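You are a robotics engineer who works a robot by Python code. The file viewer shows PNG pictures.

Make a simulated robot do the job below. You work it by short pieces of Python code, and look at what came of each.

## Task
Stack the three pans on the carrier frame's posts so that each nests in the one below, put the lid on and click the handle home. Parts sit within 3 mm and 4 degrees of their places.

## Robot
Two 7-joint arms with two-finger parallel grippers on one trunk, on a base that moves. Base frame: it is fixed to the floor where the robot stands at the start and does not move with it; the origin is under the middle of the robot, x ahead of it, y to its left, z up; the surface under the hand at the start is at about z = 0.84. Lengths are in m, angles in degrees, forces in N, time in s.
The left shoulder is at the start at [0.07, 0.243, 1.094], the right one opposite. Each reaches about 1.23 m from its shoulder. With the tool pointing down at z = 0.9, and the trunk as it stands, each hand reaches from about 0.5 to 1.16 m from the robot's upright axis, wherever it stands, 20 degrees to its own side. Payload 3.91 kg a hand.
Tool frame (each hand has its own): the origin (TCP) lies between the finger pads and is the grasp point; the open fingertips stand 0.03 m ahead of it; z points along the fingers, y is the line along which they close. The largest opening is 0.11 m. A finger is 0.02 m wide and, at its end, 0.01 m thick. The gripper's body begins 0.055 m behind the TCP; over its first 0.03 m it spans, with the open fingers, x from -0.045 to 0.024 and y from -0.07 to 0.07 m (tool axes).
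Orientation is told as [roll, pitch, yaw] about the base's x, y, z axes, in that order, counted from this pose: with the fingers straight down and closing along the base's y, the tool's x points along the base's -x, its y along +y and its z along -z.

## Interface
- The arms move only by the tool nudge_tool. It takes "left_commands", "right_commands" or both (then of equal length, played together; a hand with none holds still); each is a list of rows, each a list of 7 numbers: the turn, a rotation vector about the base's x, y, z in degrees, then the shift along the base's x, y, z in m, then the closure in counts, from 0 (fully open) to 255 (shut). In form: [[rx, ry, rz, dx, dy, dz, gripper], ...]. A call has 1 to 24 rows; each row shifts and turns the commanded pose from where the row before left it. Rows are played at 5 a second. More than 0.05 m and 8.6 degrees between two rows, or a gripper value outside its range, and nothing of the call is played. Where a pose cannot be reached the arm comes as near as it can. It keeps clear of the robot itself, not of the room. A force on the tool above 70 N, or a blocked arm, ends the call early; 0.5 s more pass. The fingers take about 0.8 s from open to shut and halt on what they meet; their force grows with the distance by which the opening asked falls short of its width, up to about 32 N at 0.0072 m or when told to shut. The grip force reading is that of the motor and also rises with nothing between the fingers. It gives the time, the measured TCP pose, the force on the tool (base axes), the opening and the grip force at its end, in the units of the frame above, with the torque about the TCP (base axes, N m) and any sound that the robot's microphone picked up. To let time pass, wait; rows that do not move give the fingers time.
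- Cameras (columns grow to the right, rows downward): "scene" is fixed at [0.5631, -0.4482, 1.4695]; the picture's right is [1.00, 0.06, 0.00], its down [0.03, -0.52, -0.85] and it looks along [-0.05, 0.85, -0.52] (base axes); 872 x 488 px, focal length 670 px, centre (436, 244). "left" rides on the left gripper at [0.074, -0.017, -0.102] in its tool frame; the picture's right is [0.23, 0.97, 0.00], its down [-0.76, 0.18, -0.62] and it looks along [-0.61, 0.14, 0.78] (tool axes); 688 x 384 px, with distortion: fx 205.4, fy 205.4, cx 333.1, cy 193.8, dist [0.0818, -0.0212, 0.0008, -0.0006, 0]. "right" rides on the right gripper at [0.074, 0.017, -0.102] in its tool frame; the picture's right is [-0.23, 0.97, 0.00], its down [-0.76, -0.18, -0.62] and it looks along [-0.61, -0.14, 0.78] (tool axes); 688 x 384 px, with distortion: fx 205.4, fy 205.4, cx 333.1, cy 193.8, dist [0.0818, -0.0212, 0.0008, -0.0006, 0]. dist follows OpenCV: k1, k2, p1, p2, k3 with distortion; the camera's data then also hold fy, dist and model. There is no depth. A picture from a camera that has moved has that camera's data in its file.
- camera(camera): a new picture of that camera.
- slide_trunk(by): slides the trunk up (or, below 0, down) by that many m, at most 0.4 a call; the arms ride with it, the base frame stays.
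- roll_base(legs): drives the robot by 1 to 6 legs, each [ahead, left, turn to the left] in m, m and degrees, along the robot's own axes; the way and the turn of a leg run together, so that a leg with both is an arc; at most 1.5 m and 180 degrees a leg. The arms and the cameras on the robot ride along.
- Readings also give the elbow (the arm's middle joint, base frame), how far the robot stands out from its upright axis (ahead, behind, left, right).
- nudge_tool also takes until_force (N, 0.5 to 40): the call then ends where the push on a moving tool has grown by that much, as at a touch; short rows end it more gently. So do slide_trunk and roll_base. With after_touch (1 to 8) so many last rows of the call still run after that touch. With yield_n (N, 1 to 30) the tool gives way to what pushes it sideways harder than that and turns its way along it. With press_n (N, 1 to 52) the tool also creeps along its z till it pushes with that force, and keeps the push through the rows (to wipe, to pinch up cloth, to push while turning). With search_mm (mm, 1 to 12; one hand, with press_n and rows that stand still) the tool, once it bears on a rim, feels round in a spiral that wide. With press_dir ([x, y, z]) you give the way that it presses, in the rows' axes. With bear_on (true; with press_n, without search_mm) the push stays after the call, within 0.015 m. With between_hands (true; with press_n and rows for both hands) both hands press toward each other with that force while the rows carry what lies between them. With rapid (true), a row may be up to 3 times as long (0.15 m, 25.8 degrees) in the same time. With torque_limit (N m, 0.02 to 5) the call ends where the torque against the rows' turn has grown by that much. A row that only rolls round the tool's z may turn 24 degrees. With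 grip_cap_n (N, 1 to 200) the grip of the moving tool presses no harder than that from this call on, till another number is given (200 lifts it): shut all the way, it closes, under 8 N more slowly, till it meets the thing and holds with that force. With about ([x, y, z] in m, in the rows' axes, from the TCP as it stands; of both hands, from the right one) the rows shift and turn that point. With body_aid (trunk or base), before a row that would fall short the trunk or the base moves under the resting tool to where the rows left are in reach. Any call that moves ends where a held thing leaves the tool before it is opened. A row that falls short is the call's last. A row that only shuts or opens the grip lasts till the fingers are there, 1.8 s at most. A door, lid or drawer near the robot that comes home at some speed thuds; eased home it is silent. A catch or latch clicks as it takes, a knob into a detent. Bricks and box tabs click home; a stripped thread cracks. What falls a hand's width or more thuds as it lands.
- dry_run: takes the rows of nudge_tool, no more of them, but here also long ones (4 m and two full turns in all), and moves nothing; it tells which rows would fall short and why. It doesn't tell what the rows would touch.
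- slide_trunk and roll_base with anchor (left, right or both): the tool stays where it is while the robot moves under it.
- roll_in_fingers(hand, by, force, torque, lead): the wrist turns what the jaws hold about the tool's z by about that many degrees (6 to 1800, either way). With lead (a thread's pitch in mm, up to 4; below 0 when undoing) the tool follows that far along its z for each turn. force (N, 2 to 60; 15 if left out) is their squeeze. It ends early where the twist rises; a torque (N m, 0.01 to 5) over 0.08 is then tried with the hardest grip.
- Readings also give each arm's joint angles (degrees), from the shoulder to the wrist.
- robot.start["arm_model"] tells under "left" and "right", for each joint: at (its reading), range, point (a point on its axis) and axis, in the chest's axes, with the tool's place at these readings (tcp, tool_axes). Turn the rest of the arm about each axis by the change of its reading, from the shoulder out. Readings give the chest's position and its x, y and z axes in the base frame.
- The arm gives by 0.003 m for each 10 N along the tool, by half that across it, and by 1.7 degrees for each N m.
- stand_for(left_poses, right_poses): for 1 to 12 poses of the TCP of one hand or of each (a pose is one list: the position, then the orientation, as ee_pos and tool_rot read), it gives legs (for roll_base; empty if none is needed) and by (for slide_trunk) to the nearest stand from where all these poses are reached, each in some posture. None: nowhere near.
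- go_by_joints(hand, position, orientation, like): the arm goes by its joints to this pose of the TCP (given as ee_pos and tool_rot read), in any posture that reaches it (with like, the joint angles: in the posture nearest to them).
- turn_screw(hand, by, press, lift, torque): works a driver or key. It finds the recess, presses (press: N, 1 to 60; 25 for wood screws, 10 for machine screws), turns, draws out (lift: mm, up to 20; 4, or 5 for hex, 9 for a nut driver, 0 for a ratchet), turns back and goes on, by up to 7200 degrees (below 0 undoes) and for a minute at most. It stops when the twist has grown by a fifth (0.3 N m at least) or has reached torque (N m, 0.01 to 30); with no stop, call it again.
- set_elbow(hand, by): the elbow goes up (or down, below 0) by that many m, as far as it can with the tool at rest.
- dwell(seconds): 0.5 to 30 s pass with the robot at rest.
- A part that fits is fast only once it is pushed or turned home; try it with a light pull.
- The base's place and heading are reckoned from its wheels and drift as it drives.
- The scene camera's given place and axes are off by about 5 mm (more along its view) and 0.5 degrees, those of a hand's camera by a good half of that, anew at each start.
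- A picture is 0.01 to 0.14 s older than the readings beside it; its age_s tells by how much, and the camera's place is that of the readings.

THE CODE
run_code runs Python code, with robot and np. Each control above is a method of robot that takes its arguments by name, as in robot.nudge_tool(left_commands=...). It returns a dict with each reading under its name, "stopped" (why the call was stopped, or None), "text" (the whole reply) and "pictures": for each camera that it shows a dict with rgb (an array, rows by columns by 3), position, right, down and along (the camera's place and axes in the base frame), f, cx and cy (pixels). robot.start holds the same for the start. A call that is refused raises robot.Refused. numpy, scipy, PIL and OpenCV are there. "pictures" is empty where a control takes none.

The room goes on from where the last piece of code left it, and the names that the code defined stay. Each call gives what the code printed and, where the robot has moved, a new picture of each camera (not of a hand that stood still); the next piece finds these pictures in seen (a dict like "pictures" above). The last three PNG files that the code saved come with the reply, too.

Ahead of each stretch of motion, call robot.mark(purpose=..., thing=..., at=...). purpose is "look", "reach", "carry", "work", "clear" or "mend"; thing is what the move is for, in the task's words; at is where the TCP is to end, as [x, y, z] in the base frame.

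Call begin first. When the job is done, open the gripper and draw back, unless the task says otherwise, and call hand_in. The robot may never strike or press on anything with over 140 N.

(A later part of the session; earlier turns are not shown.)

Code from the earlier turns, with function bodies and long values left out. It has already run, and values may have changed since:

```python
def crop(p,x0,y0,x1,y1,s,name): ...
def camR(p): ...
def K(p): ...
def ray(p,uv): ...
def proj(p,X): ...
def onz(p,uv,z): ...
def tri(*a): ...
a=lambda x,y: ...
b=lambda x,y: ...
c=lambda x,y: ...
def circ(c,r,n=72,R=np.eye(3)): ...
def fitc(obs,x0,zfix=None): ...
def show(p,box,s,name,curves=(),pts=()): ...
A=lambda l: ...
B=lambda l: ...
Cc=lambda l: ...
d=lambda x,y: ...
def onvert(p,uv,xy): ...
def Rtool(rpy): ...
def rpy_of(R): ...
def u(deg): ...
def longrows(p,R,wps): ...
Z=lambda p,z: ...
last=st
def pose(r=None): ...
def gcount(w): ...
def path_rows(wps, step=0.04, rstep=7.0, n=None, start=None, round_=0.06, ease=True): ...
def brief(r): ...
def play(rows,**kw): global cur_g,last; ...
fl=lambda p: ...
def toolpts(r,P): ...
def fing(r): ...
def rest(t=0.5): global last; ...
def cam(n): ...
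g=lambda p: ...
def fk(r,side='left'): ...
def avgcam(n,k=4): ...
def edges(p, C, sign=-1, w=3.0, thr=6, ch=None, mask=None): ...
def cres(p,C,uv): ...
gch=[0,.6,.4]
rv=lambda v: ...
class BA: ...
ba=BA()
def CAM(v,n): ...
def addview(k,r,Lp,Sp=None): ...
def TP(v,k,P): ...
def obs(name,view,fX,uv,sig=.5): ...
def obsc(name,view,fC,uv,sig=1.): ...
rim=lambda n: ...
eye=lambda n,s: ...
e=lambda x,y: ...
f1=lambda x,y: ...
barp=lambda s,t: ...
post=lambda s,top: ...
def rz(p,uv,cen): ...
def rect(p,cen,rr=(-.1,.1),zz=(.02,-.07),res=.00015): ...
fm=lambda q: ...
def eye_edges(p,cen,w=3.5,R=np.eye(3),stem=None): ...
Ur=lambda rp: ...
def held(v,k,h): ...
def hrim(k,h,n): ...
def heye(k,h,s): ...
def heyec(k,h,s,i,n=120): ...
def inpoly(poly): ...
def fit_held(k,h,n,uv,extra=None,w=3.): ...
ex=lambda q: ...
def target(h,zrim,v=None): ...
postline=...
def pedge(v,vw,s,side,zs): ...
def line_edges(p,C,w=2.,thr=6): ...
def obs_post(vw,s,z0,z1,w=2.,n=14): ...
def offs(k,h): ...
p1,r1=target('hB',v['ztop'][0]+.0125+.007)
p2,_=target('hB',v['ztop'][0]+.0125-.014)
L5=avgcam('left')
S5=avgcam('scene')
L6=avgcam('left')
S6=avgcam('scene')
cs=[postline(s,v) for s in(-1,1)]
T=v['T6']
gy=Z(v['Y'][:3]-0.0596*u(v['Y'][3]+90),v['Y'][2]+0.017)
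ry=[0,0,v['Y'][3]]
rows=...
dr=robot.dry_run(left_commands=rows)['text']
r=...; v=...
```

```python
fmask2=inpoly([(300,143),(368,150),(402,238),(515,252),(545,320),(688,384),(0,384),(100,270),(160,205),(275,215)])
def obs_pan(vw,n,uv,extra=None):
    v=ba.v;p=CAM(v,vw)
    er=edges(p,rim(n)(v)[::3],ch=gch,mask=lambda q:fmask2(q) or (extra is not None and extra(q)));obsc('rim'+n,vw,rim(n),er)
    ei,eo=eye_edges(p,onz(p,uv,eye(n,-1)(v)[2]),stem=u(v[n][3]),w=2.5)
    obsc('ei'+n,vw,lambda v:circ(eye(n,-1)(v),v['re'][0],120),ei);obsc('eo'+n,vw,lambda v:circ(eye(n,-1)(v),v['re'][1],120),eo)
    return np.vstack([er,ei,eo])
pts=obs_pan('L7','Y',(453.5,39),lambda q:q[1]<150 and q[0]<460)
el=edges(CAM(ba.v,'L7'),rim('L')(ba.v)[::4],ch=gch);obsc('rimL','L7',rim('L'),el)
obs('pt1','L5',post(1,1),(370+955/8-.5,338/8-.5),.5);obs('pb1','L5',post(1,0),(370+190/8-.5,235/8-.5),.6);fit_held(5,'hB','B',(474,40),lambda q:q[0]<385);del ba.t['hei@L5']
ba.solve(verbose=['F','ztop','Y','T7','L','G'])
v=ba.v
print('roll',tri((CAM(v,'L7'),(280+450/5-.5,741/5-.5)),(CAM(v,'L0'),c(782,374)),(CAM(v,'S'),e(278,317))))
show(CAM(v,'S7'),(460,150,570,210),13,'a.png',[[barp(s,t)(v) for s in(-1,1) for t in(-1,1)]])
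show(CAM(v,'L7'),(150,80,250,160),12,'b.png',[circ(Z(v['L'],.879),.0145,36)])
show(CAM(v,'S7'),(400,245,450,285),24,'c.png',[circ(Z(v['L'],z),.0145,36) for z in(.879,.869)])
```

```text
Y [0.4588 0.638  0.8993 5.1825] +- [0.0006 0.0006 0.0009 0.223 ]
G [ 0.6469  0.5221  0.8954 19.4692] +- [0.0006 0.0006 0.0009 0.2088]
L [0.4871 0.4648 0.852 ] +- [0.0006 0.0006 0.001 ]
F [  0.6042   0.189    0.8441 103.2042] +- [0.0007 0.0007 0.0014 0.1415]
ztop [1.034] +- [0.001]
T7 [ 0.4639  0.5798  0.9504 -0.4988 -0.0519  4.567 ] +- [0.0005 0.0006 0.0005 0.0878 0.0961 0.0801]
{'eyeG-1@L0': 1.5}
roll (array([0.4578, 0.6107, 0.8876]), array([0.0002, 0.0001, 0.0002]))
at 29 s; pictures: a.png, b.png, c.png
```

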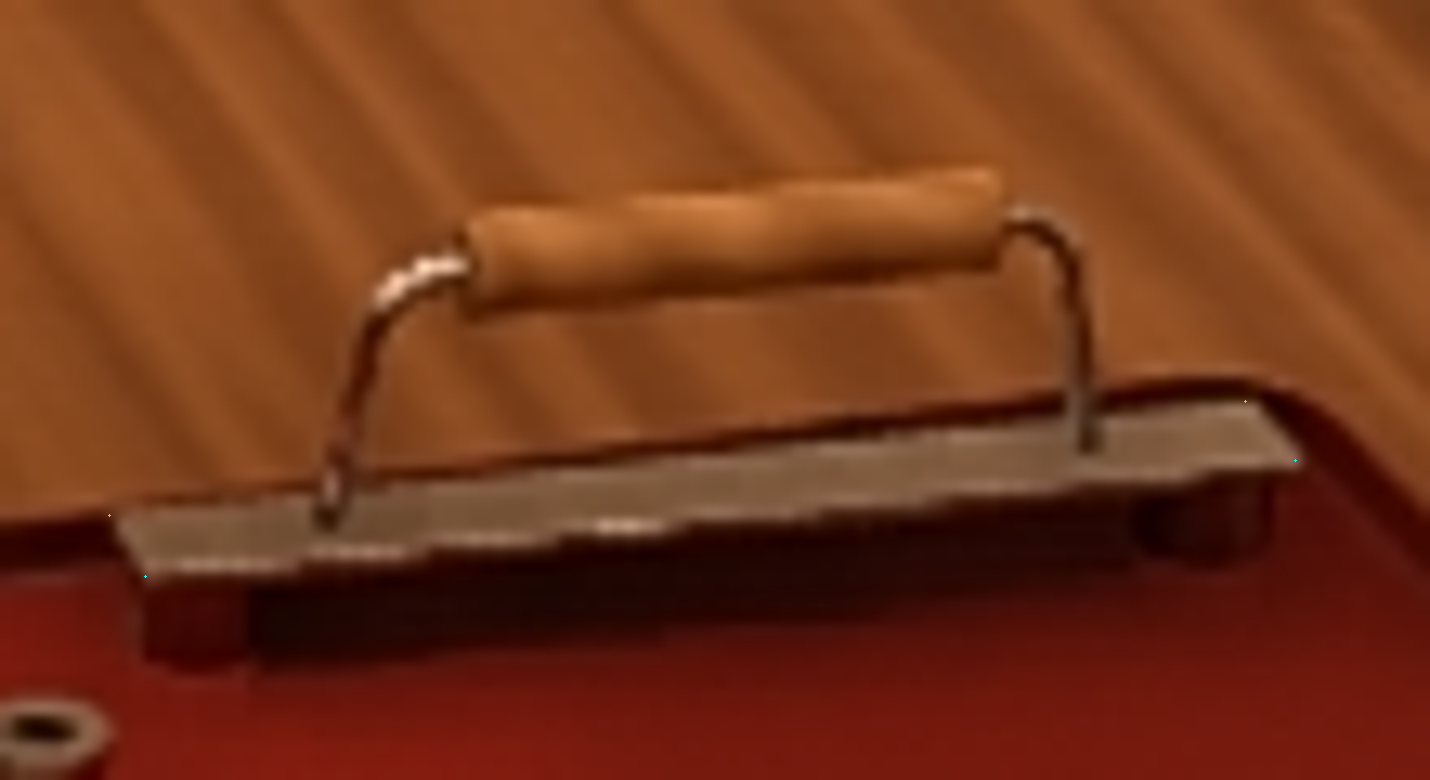

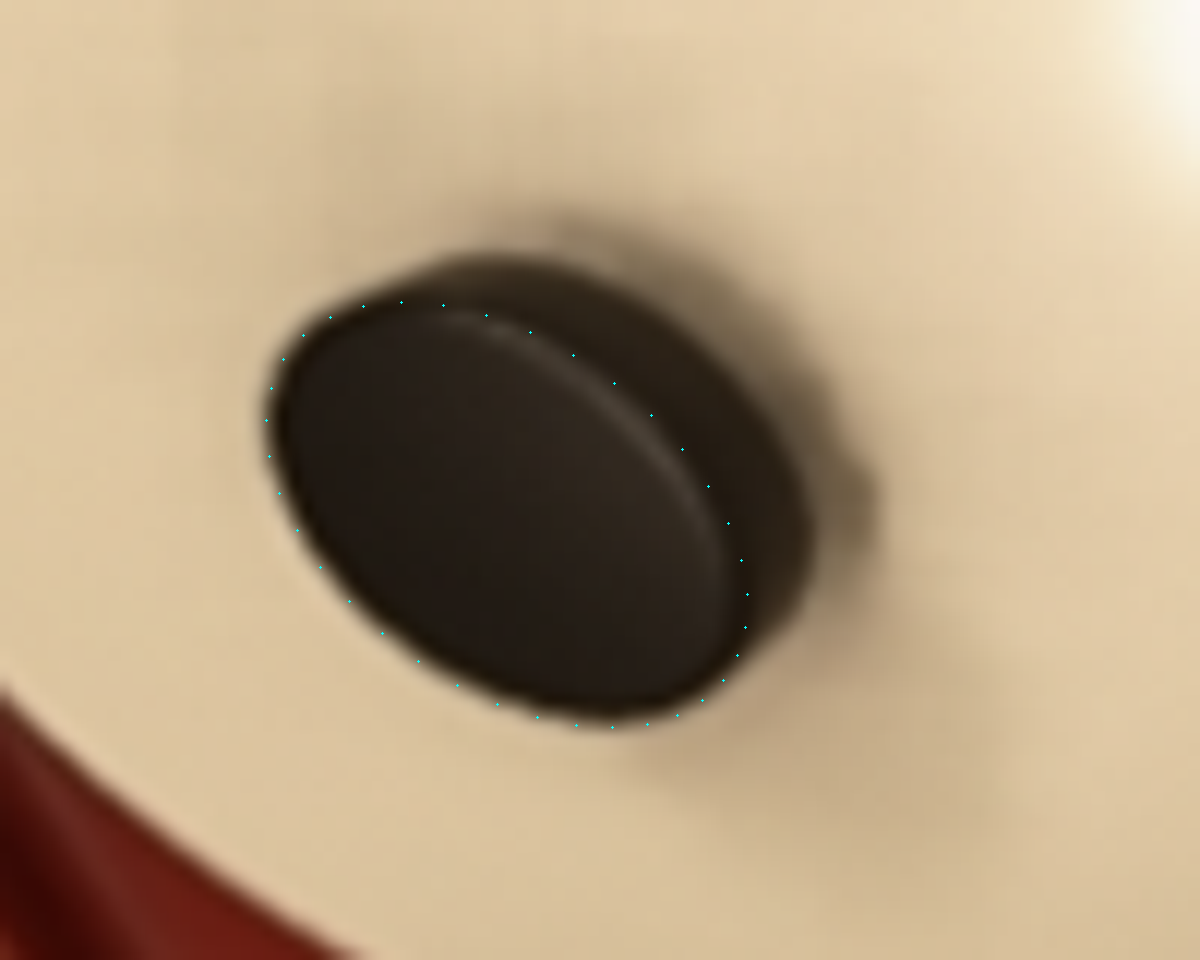

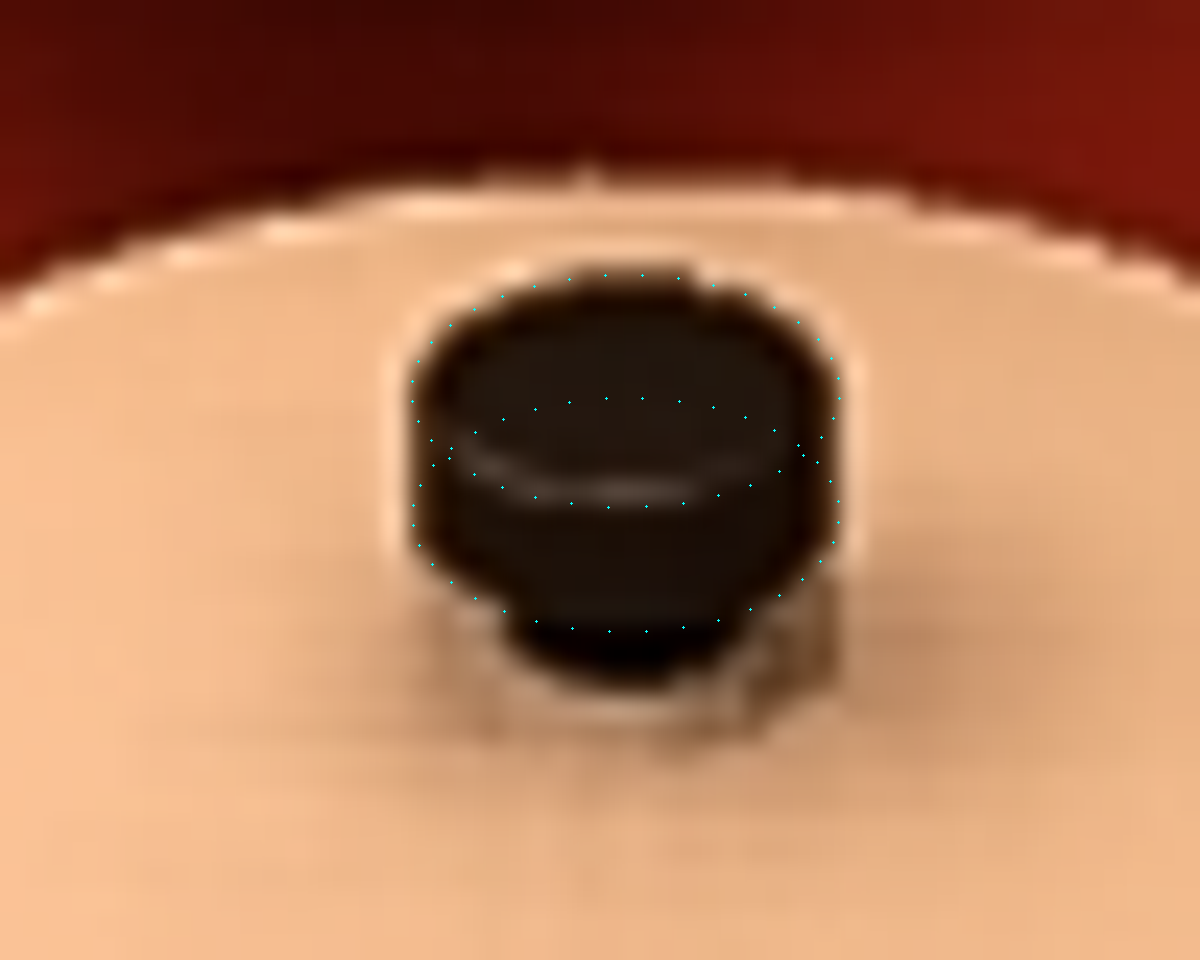

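```python
v=ba.v;T=v['T7']
gy=Z(v['Y'][:3]-0.0597*u(v['Y'][3]+90),v['Y'][2]+0.0175);ry=[0,0,v['Y'][3]]
r=play(path_rows([(gy+[0,0,.018],ry,gcount(.0135)),(gy,ry,gcount(.0135))],step=.01,start=(T[:3],T[3:]),round_=.005));print(gy)
if not r['stopped'] and r['left_ft_force'][2]<5:
    r=play([[0,0,0,0,0,0,255]])
    if r['left_finger_force']>10 and r['left_opening']>.0015:
        p,rp=pose()
        robot.mark(purpose='carry',thing='yellow pan',at=fl(Z(v['F'][:3]-0.06*u(13.2),0.97)))
        r=play(path_rows([(p+[0.005,0,.06],rp,255)],step=.015))
L8=avgcam('left');S8=avgcam('scene');addview(8,last,L8,S8)
show(S8,(350,110,490,250),8,'a.png')
```

```text
stopped None; clock 30.6; left_ee_pos [0.4663, 0.5776, 0.9168]; left_tool_rot [-0.1, 0.1, 5.1]; left_ft_force [0.2, 0.2, -0.8]; left_torque [0.0, -0.01, -0.02]; left_opening 0.0154; left_finger_force 0.1; left_joint angles [-35.1, 73.6, 46.5, 129.8, 85.6, -106.2, 33.4]; left_elbow [0.0173, 0.7695, 0.9736]; left joints allow a turn about the tool's z of [200.0, -140.0]; 
[0.4642 0.5785 0.9168]
stopped None; clock 31.2; left_ee_pos [0.4658, 0.5782, 0.9178]; left_tool_rot [0.4, 0.1, 5.2]; left_ft_force [0.1, 0.1, 0.4]; left_torque [-0.07, -0.04, 0.06]; left_opening 0.0037; left_finger_force 31.9; left_joint angles [-35.1, 73.7, 46.6, 129.8, 85.4, -106.3, 33.5]; left_elbow [0.0188, 0.7672, 0.9747]; left_mean force [0.04, 0.04, 0.34]; right_mean force [-0.18, -0.18, 0.12]; left joints allow a turn about the tool's z of [200.0, -140.0]; 
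stopped None; clock 32.9; left_ee_pos [0.4703, 0.5779, 0.9766]; left_tool_rot [0.2, 0.1, 5.1]; left_ft_force [-0.4, -2.1, -3.9]; left_torque [-0.26, -0.02, -0.02]; left_opening 0.0037; left_finger_force 31.7; left_joint angles [-31.3, 76.6, 49.3, 128.6, 91.2, -110.4, 35.1]; left_elbow [0.0399, 0.7736, 0.9962]; left joints allow a turn about the tool's z of [200.0, -130.0];
at 33 s; pictures: scene, left, a.png
```

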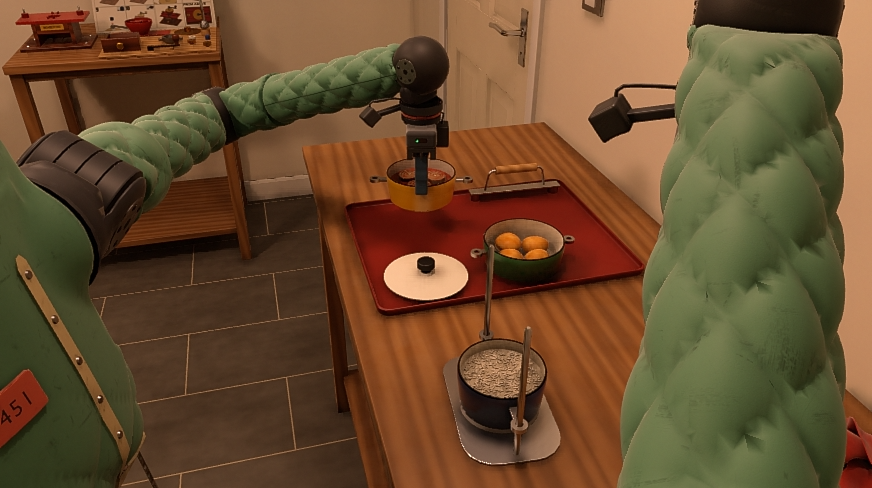

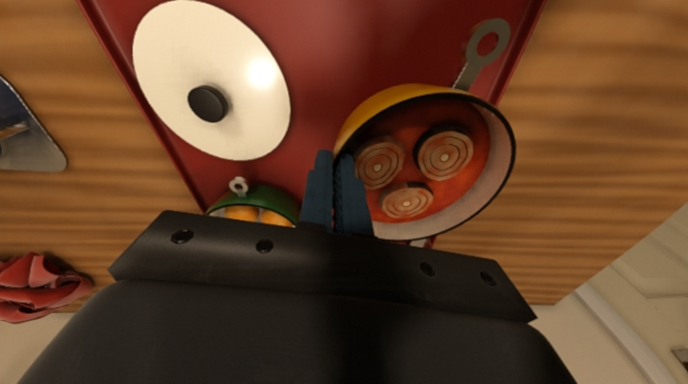

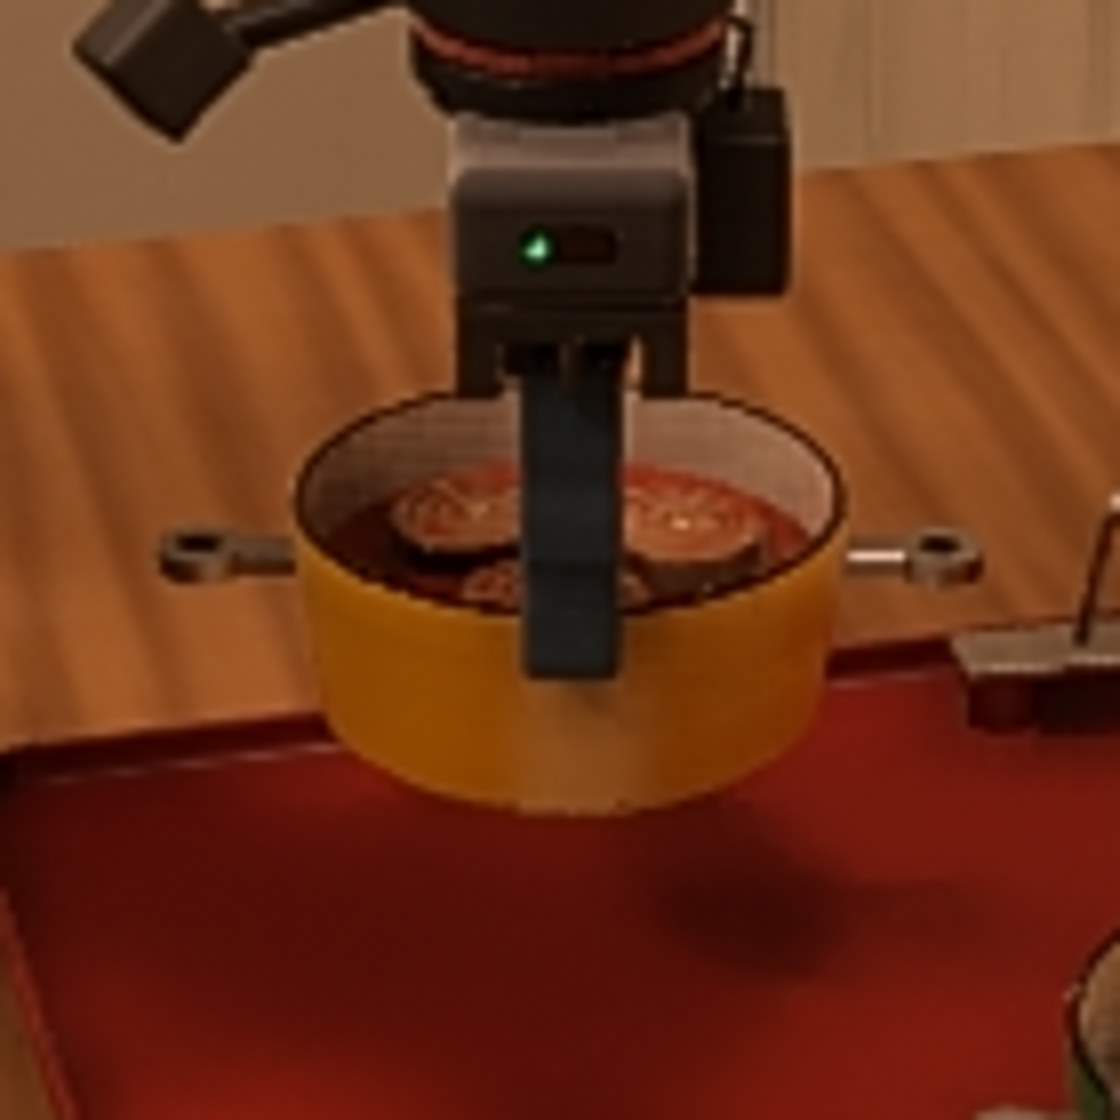

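```python
ba.add('hY',[0,.0597,-.0175,0,0,0],[.005]*3+[5]*3)
ex=lambda q:q[1]<160 and q[0]<475
pts=fit_held(8,'hY','Y',(487.5,44),ex,w=5)
obs('he-','S8',heye(8,'hY',-1),(350+200/8-.5,110+543/8-.5),.4);obs('he+','S8',heye(8,'hY',1),(350+940/8-.5,110+542/8-.5),.4)
ba.solve(['hY','T8'],verbose=False)
pts=fit_held(8,'hY','Y',(487.5,44),ex)
es=edges(CAM(ba.v,'S8'),hrim(8,'hY','Y')(ba.v)[::4],w=2,ch=gch,mask=lambda q:412<q[0]<431);obsc('hrim','S8',hrim(8,'hY','Y'),es)
ba.solve(['hY','T8'])
v=ba.v
show(CAM(v,'L8'),(280,0,560,250),4.5,'c.png',[hrim(8,'hY','Y')(v),heyec(8,'hY',-1,0,30)(v)],pts)
pt,rt=target('hY',v['ztop'][0]+.0125+.005+.008);print(pt,rt)
T=v['T8']
rows=path_rows([(T[:3]+[.02,-.08,.09],T[3:]+[0,0,-18],255),(Z(pt+[-.03,.17,0],1.135),rt+[0,0,25],255),(Z(pt,1.135),rt,255),(pt,rt,255)],step=.031,start=(T[:3],T[3:]),round_=.05)
print(len(rows));dr=robot.dry_run(left_commands=rows)['text'];print(dr)
if dr.startswith('every') and np.abs(v['hY'][3:]).max()<4:
    r=play(rows)
    r=rest();L9=avgcam('left');S9=avgcam('scene');addview(9,last,L9,S9);v=ba.v;print(v['T9'],fk(r))
    cs=[heyec(9,'hY',s,0,24)(v) for s in(-1,1)]+[postline(s,v) for s in(-1,1)]
    show(CAM(v,'L9'),(300,0,560,240),5,'a.png',cs);show(CAM(v,'S9'),(440,200,600,370),7,'b.png',cs)
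```

```text
hY [-0.0006  0.0606 -0.0186 -0.8401 -0.2112 -0.6191] +- [0.0001 0.0003 0.0004 0.4044 0.2239 0.2197]
T8 [0.471  0.5773 0.9759 0.1105 0.1228 5.0701] +- [0.0003 0.0009 0.0006 0.1005 0.0969 0.0988]
{}
[0.5453 0.1739 1.0772] [  0.8423   0.2021 -76.1737]
19
every row is in reach
stopped None; clock 37.2; left_ee_pos [0.5444, 0.1748, 1.0783]; left_tool_rot [0.6, 0.2, -76.1]; left_ft_force [-0.7, 0.0, -4.2]; left_torque [-0.06, 0.22, 0.0]; left_opening 0.0037; left_finger_force 32.0; left_joint angles [-43.0, 131.1, 60.8, 131.1, 116.7, -78.2, -4.4]; left_elbow [0.3424, 0.6272, 1.3598]; left joints allow a turn about the tool's z of [170.0, -190.0]; 
stopped None; clock 37.7; left_ee_pos [0.5439, 0.1749, 1.0787]; left_tool_rot [1.2, -0.1, -76.2]; left_ft_force [0.0, 0.2, -3.6]; left_torque [-0.06, 0.2, 0.0]; left_opening 0.0037; left_finger_force 32.6; left_joint angles [-42.9, 131.0, 60.8, 131.3, 116.3, -77.9, -4.2]; left_elbow [0.3406, 0.6288, 1.3601]; left_mean force [0.05, -0.23, -4.01]; right_mean force [-0.49, 0.26, -0.21]; 
[  0.5437   0.1749   1.0781   1.1731  -0.094  -76.1726] (array([0.5351, 0.1714, 1.0839]), array([  1.6519,  -0.0432, -76.062 ]))
at 38 s; pictures: scene, left, c.png, a.png, b.png
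```

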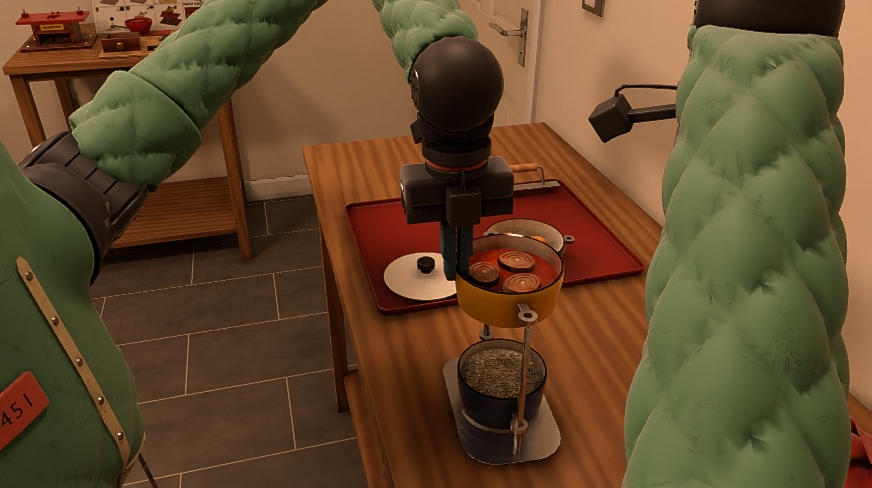

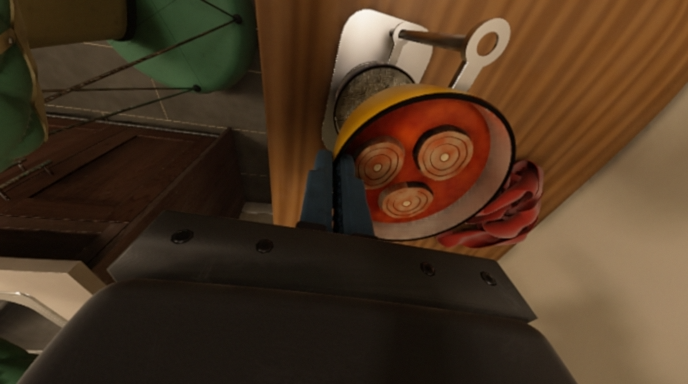

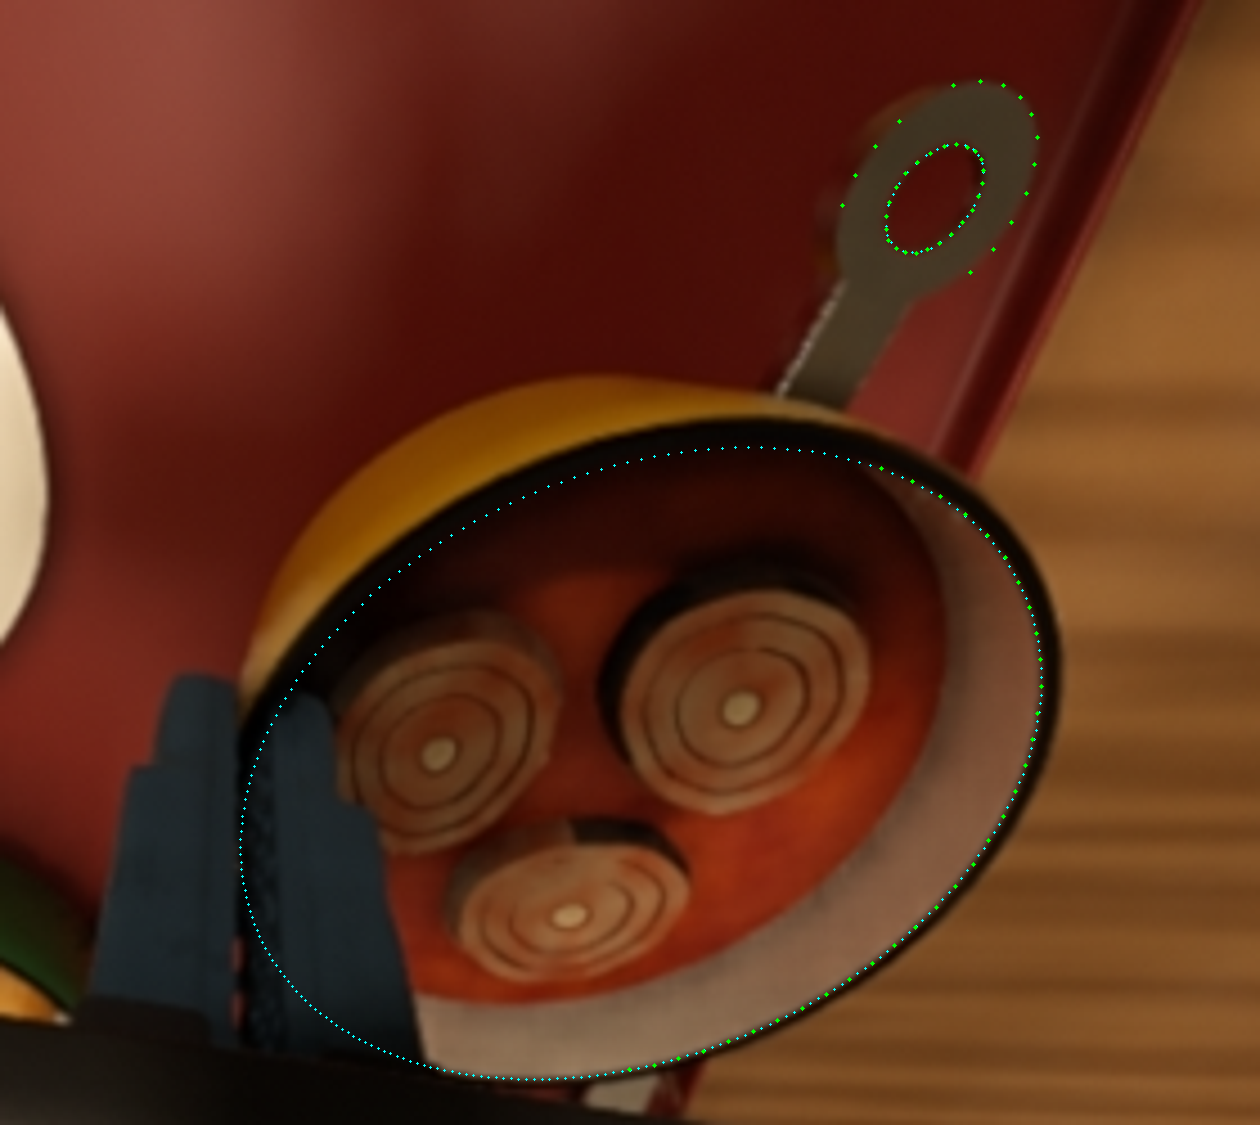

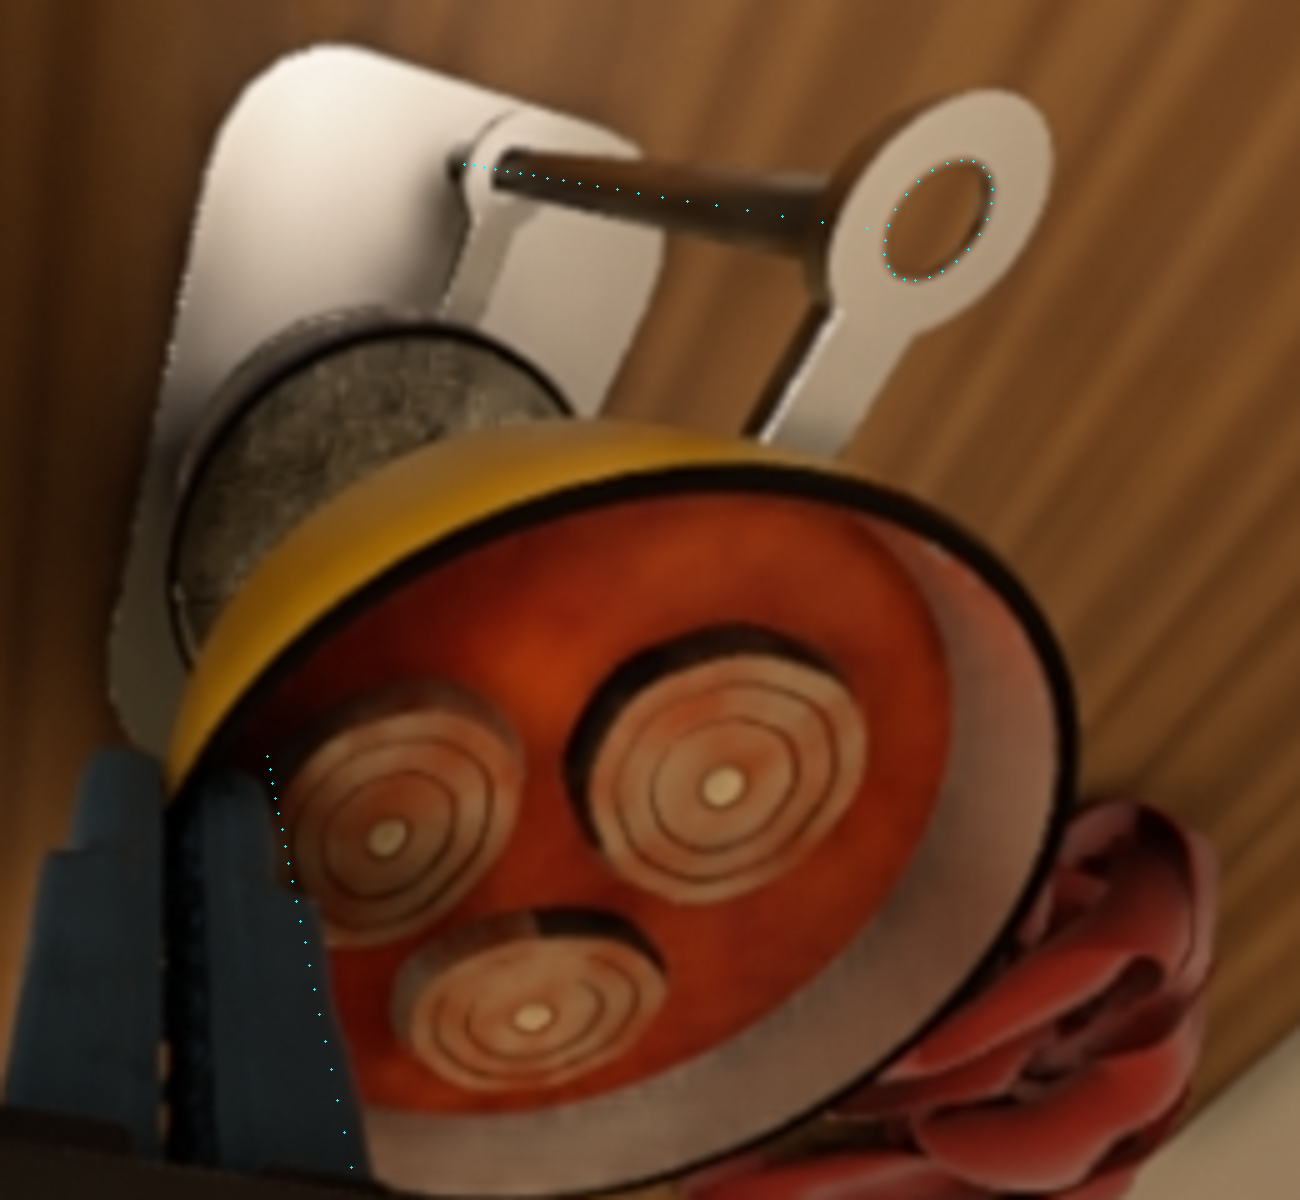

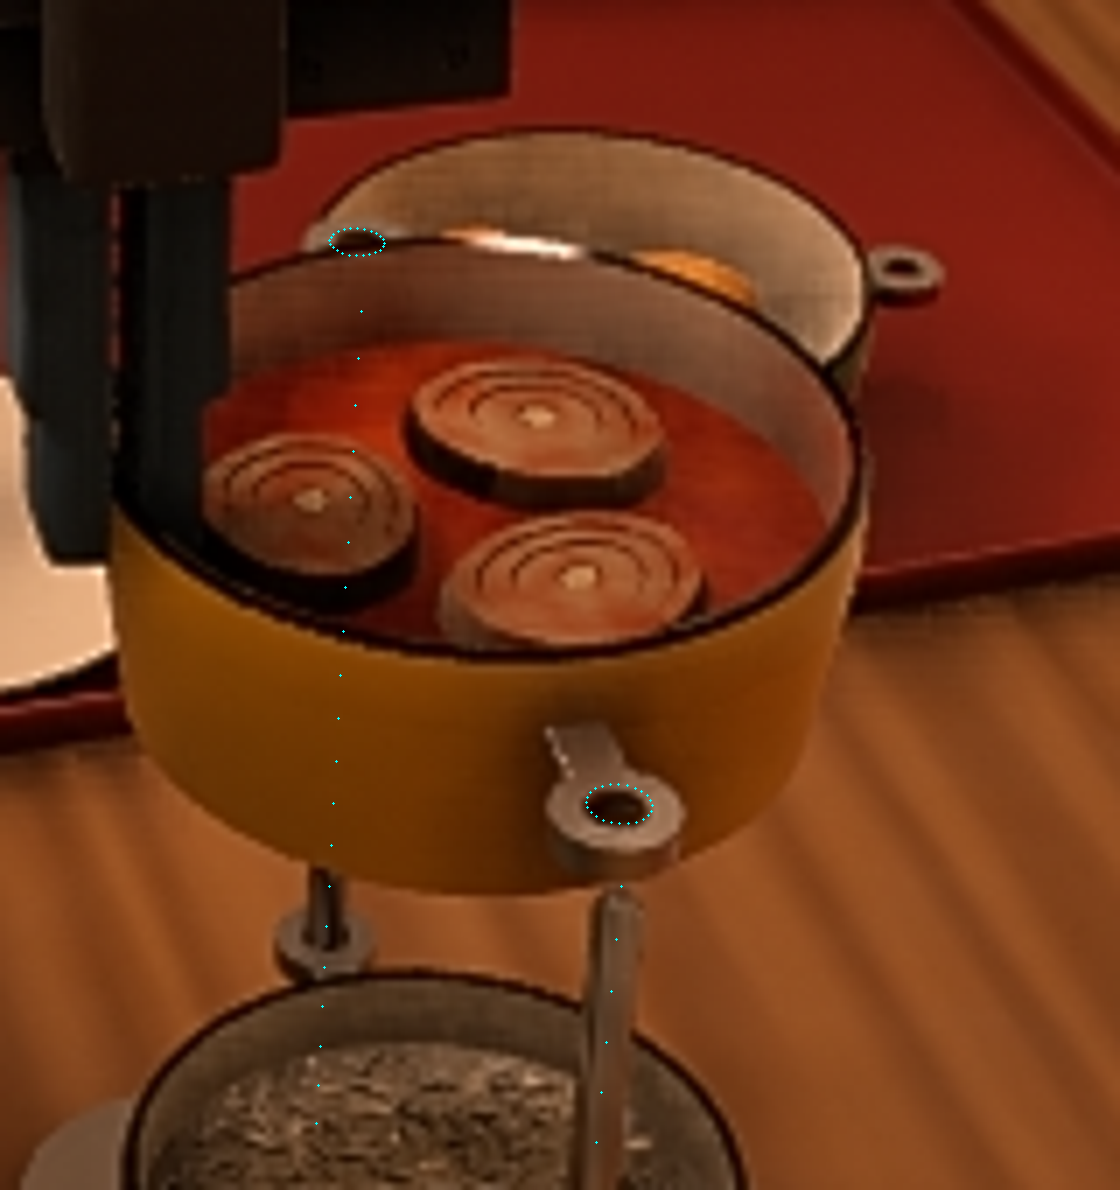

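```python
def align(k,h,n,uvL,uvS,zlo):
    L_,S_='L%d'%k,'S%d'%k
    F0=ba.v['F'].copy();ba.t['Fnow']=lambda v:(v['F']-F0)/[.001,.0007,.0001,.3]
    for it in range(2):
        ps=obs_post(S_,-1,zlo,1.025);pl=obs_post(L_,1,zlo,1.015,w=2.5)
        pl2=fit_held(k,h,n,uvL,lambda q:q[0]<385)
        p=CAM(ba.v,S_);c_,R=held(ba.v,k,h)
        ei,eo=eye_edges(p,onz(p,uvS,heye(k,h,1)(ba.v)[2]),stem=-R[:,0],w=1.5,R=R)
        obsc('hei',S_,heyec(k,h,1,0),ei,.7);obsc('heo',S_,heyec(k,h,1,1),eo,.7)
        es=edges(p,hrim(k,h,n)(ba.v)[::4],w=2,ch=gch,mask=lambda q:q[0]<478);obsc('hrim',S_,hrim(k,h,n),es)
        ba.solve(['F',h,'T%d'%k],terms=lambda t:t.startswith('prior') or t=='Fnow' or t.endswith(('@'+L_,'@'+S_)) or t.startswith('h'),verbose=bool(it))
    offs(k,h)
align(9,'hY','Y',(487.5,44),(440+617/7-.5,200+806/7-.5),.91)
```

```text
F [  0.6046   0.1887   0.8441 103.14  ] +- [0.0004 0.0006 0.0001 0.2667]
hY [-0.0006  0.0604 -0.0188 -0.4787 -0.2482 -0.7846] +- [0.0001 0.0002 0.0002 0.1976 0.1209 0.1028]
T9 [  0.5437   0.1746   1.0778   1.1776  -0.1108 -76.2302] +- [0.0003 0.0006 0.0005 0.0973 0.0832 0.1023]
{'post1-1@L9': 1.3}
far [-1.6386  0.916  13.0282] near [-2.0904  0.8143 14.0224] pan rpy [  0.7004  -0.3429 -77.0197]
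at 38 s; pictures: none, as the robot has not moved
```

```python
def thread(k,h,zrim_end):
    v=ba.v;T=v['T%d'%k]
    p1,r1=target(h,v['ztop'][0]+.0125+.008)
    rows=path_rows([(p1,r1,255)],n=2,start=(T[:3],T[3:]),ease=False)
    D=v['ztop'][0]+.0205-zrim_end-.016-.008
    rows+=[[0,0,0,0,0,-.004,255]]*4+[[0,0,0,0,0,float(-D/10),255]]*10+[[0,0,0,0,0,-.002,255]]*8
    return play(rows,until_force=5)
r=thread(9,'hY',.955);r=rest()
L10=avgcam('left');S10=avgcam('scene');addview(10,last,L10,S10);v=ba.v;print(v['T10'],held(v,10,'hY')[0])
show(CAM(v,'S10'),(410,230,590,480),5,'b.png',[postline(s,v) for s in(-1,1)])
```

```text
stopped stopped in row 23 (left hand): the force on the tool changed by as much as was asked; the commanded pose now lies on the row's line, as far along as the tool got; clock 43.7; left_ee_pos [0.5467, 0.1739, 0.9731]; left_tool_rot [0.5, 0.2, -76.0]; left_ft_force [-0.6, 0.9, -2.0]; left_torque [-0.13, 0.13, 0.04]; left_opening 0.0037; left_finger_force 32.2; left_joint angles [-50.5, 132.3, 55.7, 134.1, 105.9, -70.8, 0.0]; left_elbow [0.3812, 0.6213, 1.3282]; left joints allow a turn about the tool's z of [170.0, -180.0]; stopped in row 23 (left hand) the force on the tool changed by as much as was asked; the commanded pose now lies on the row's line, as far along as the tool got; 
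stopped None; clock 44.2; left_ee_pos [0.5467, 0.1739, 0.9731]; left_tool_rot [0.5, 0.2, -76.0]; left_ft_force [0.1, 0.3, -0.9]; left_torque [-0.11, 0.11, 0.06]; left_opening 0.0037; left_finger_force 31.6; left_joint angles [-50.5, 132.3, 55.7, 134.1, 105.8, -70.7, 0.0]; left_elbow [0.3812, 0.6213, 1.3282]; left_mean force [-0.41, 0.8, -1.25]; right_mean force [0.13, -0.28, 0.29]; 
[  0.5464   0.1734   0.9737   0.4789   0.163  -76.0347] [0.605  0.1887 0.9554]
at 44 s; pictures: scene, left, b.png
```

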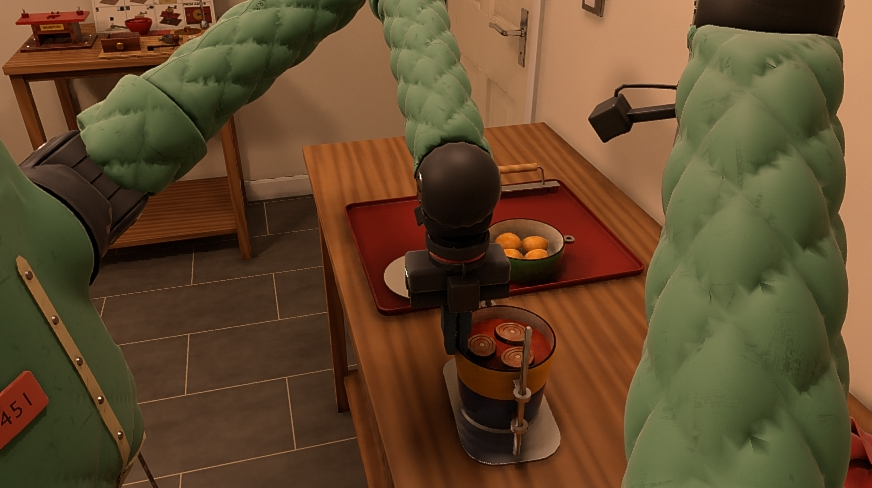

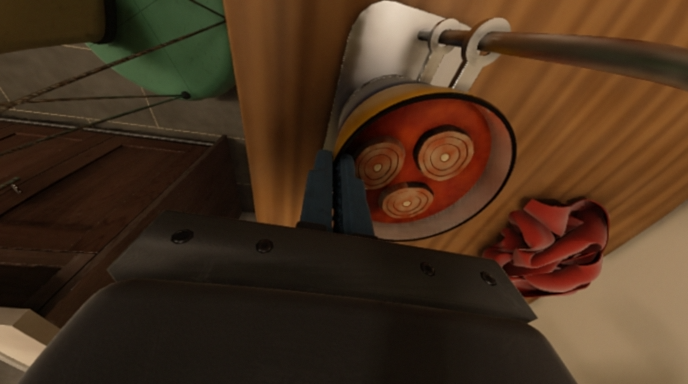

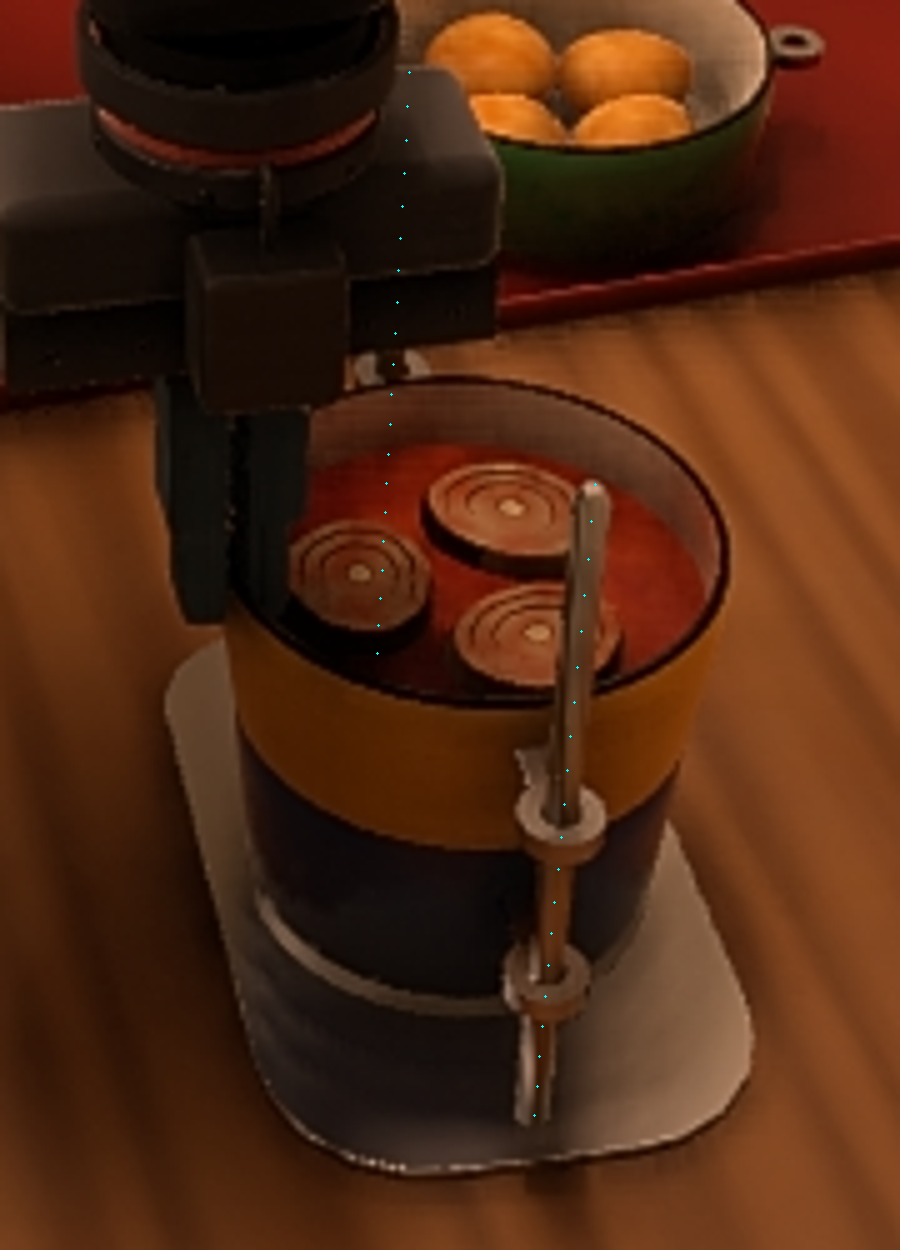

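```python
v=ba.v;T=v['T10'];go=gcount(.016)
robot.mark(purpose='clear',thing='yellow pan',at=fl(T[:3]+[0,0,.13]))
r=play([[0,0,0,0,0,0,go]])
gg=Z(v['G'][:3]-0.0667*u(v['G'][3]+90),v['G'][2]+0.016);rg=[0,0,v['G'][3]]
rows=path_rows([(Z(T[:3],1.11),T[3:],go),(Z(gg+[-.02,-.05,0],1.10),[0,0,rg[2]-22],go),(gg+[0,0,.035],rg,go)],start=(T[:3],T[3:]),round_=.05)
X=T[:3]+np.cumsum(np.array(rows)[:,3:6],0);print(len(rows),[(round(float(np.linalg.norm((x-post(1,1)(v))[:2])),3),round(float(x[2]),3)) for x in X[:12]])
dr=robot.dry_run(left_commands=rows)['text'];print(dr)
if dr.startswith('every') and r['left_opening']>.012:
    robot.mark(purpose='reach',thing='green pan',at=fl(gg))
    r=play(rows);print(gg,rg)
    L11=avgcam('left');S11=avgcam('scene');addview(11,last,L11,S11);v=ba.v;print(v['T11'])
    show(CAM(v,'L11'),(280,0,560,240),5,'a.png',[rim('G')(v),circ(eye('G',-1)(v),.0048,24)])
    show(CAM(v,'S11'),(410,230,590,480),5,'b.png',[postline(s,v) for s in(-1,1)]+[circ(Z(v['F'],.955),v['rY'][0])])
```

```text
stopped None; clock 44.8; left_ee_pos [0.5469, 0.1728, 0.973]; left_tool_rot [0.4, 0.1, -76.0]; left_ft_force [0.1, -1.0, 0.8]; left_torque [0.0, 0.01, -0.05]; left_opening 0.0154; left_finger_force 0.0; left_joint angles [-50.6, 132.3, 55.7, 134.1, 105.9, -70.7, -0.1]; left_elbow [0.3824, 0.625, 1.3219]; left_mean force [-0.26, 0.54, -0.32]; right_mean force [0.12, -0.06, -0.08]; left joints allow a turn about the tool's z of [170.0, -180.0]; 
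20 [(0.104, 0.987), (0.104, 1.014), (0.104, 1.054), (0.1, 1.088), (0.087, 1.106), (0.065, 1.108), (0.041, 1.108), (0.016, 1.107), (0.009, 1.106), (0.033, 1.105), (0.057, 1.104), (0.082, 1.103)]
every row is in reach
stopped None; clock 49.4; left_ee_pos [0.6702, 0.4594, 0.9439]; left_tool_rot [-0.3, 0.4, 19.6]; left_ft_force [0.3, 0.5, 0.0]; left_torque [-0.01, 0.02, -0.01]; left_opening 0.0154; left_finger_force 0.0; left_joint angles [-42.9, 113.8, 38.0, 113.8, 103.0, -76.1, 57.5]; left_elbow [0.2531, 0.7279, 1.2504]; left joints allow a turn about the tool's z of [230.0, -130.0]; 
[0.6692 0.4592 0.9114] [0, 0, np.float64(19.469242560126794)]
[ 0.671   0.46    0.9436 -0.3045  0.3683 19.559 ]
at 49 s; pictures: scene, left, a.png, b.png
```

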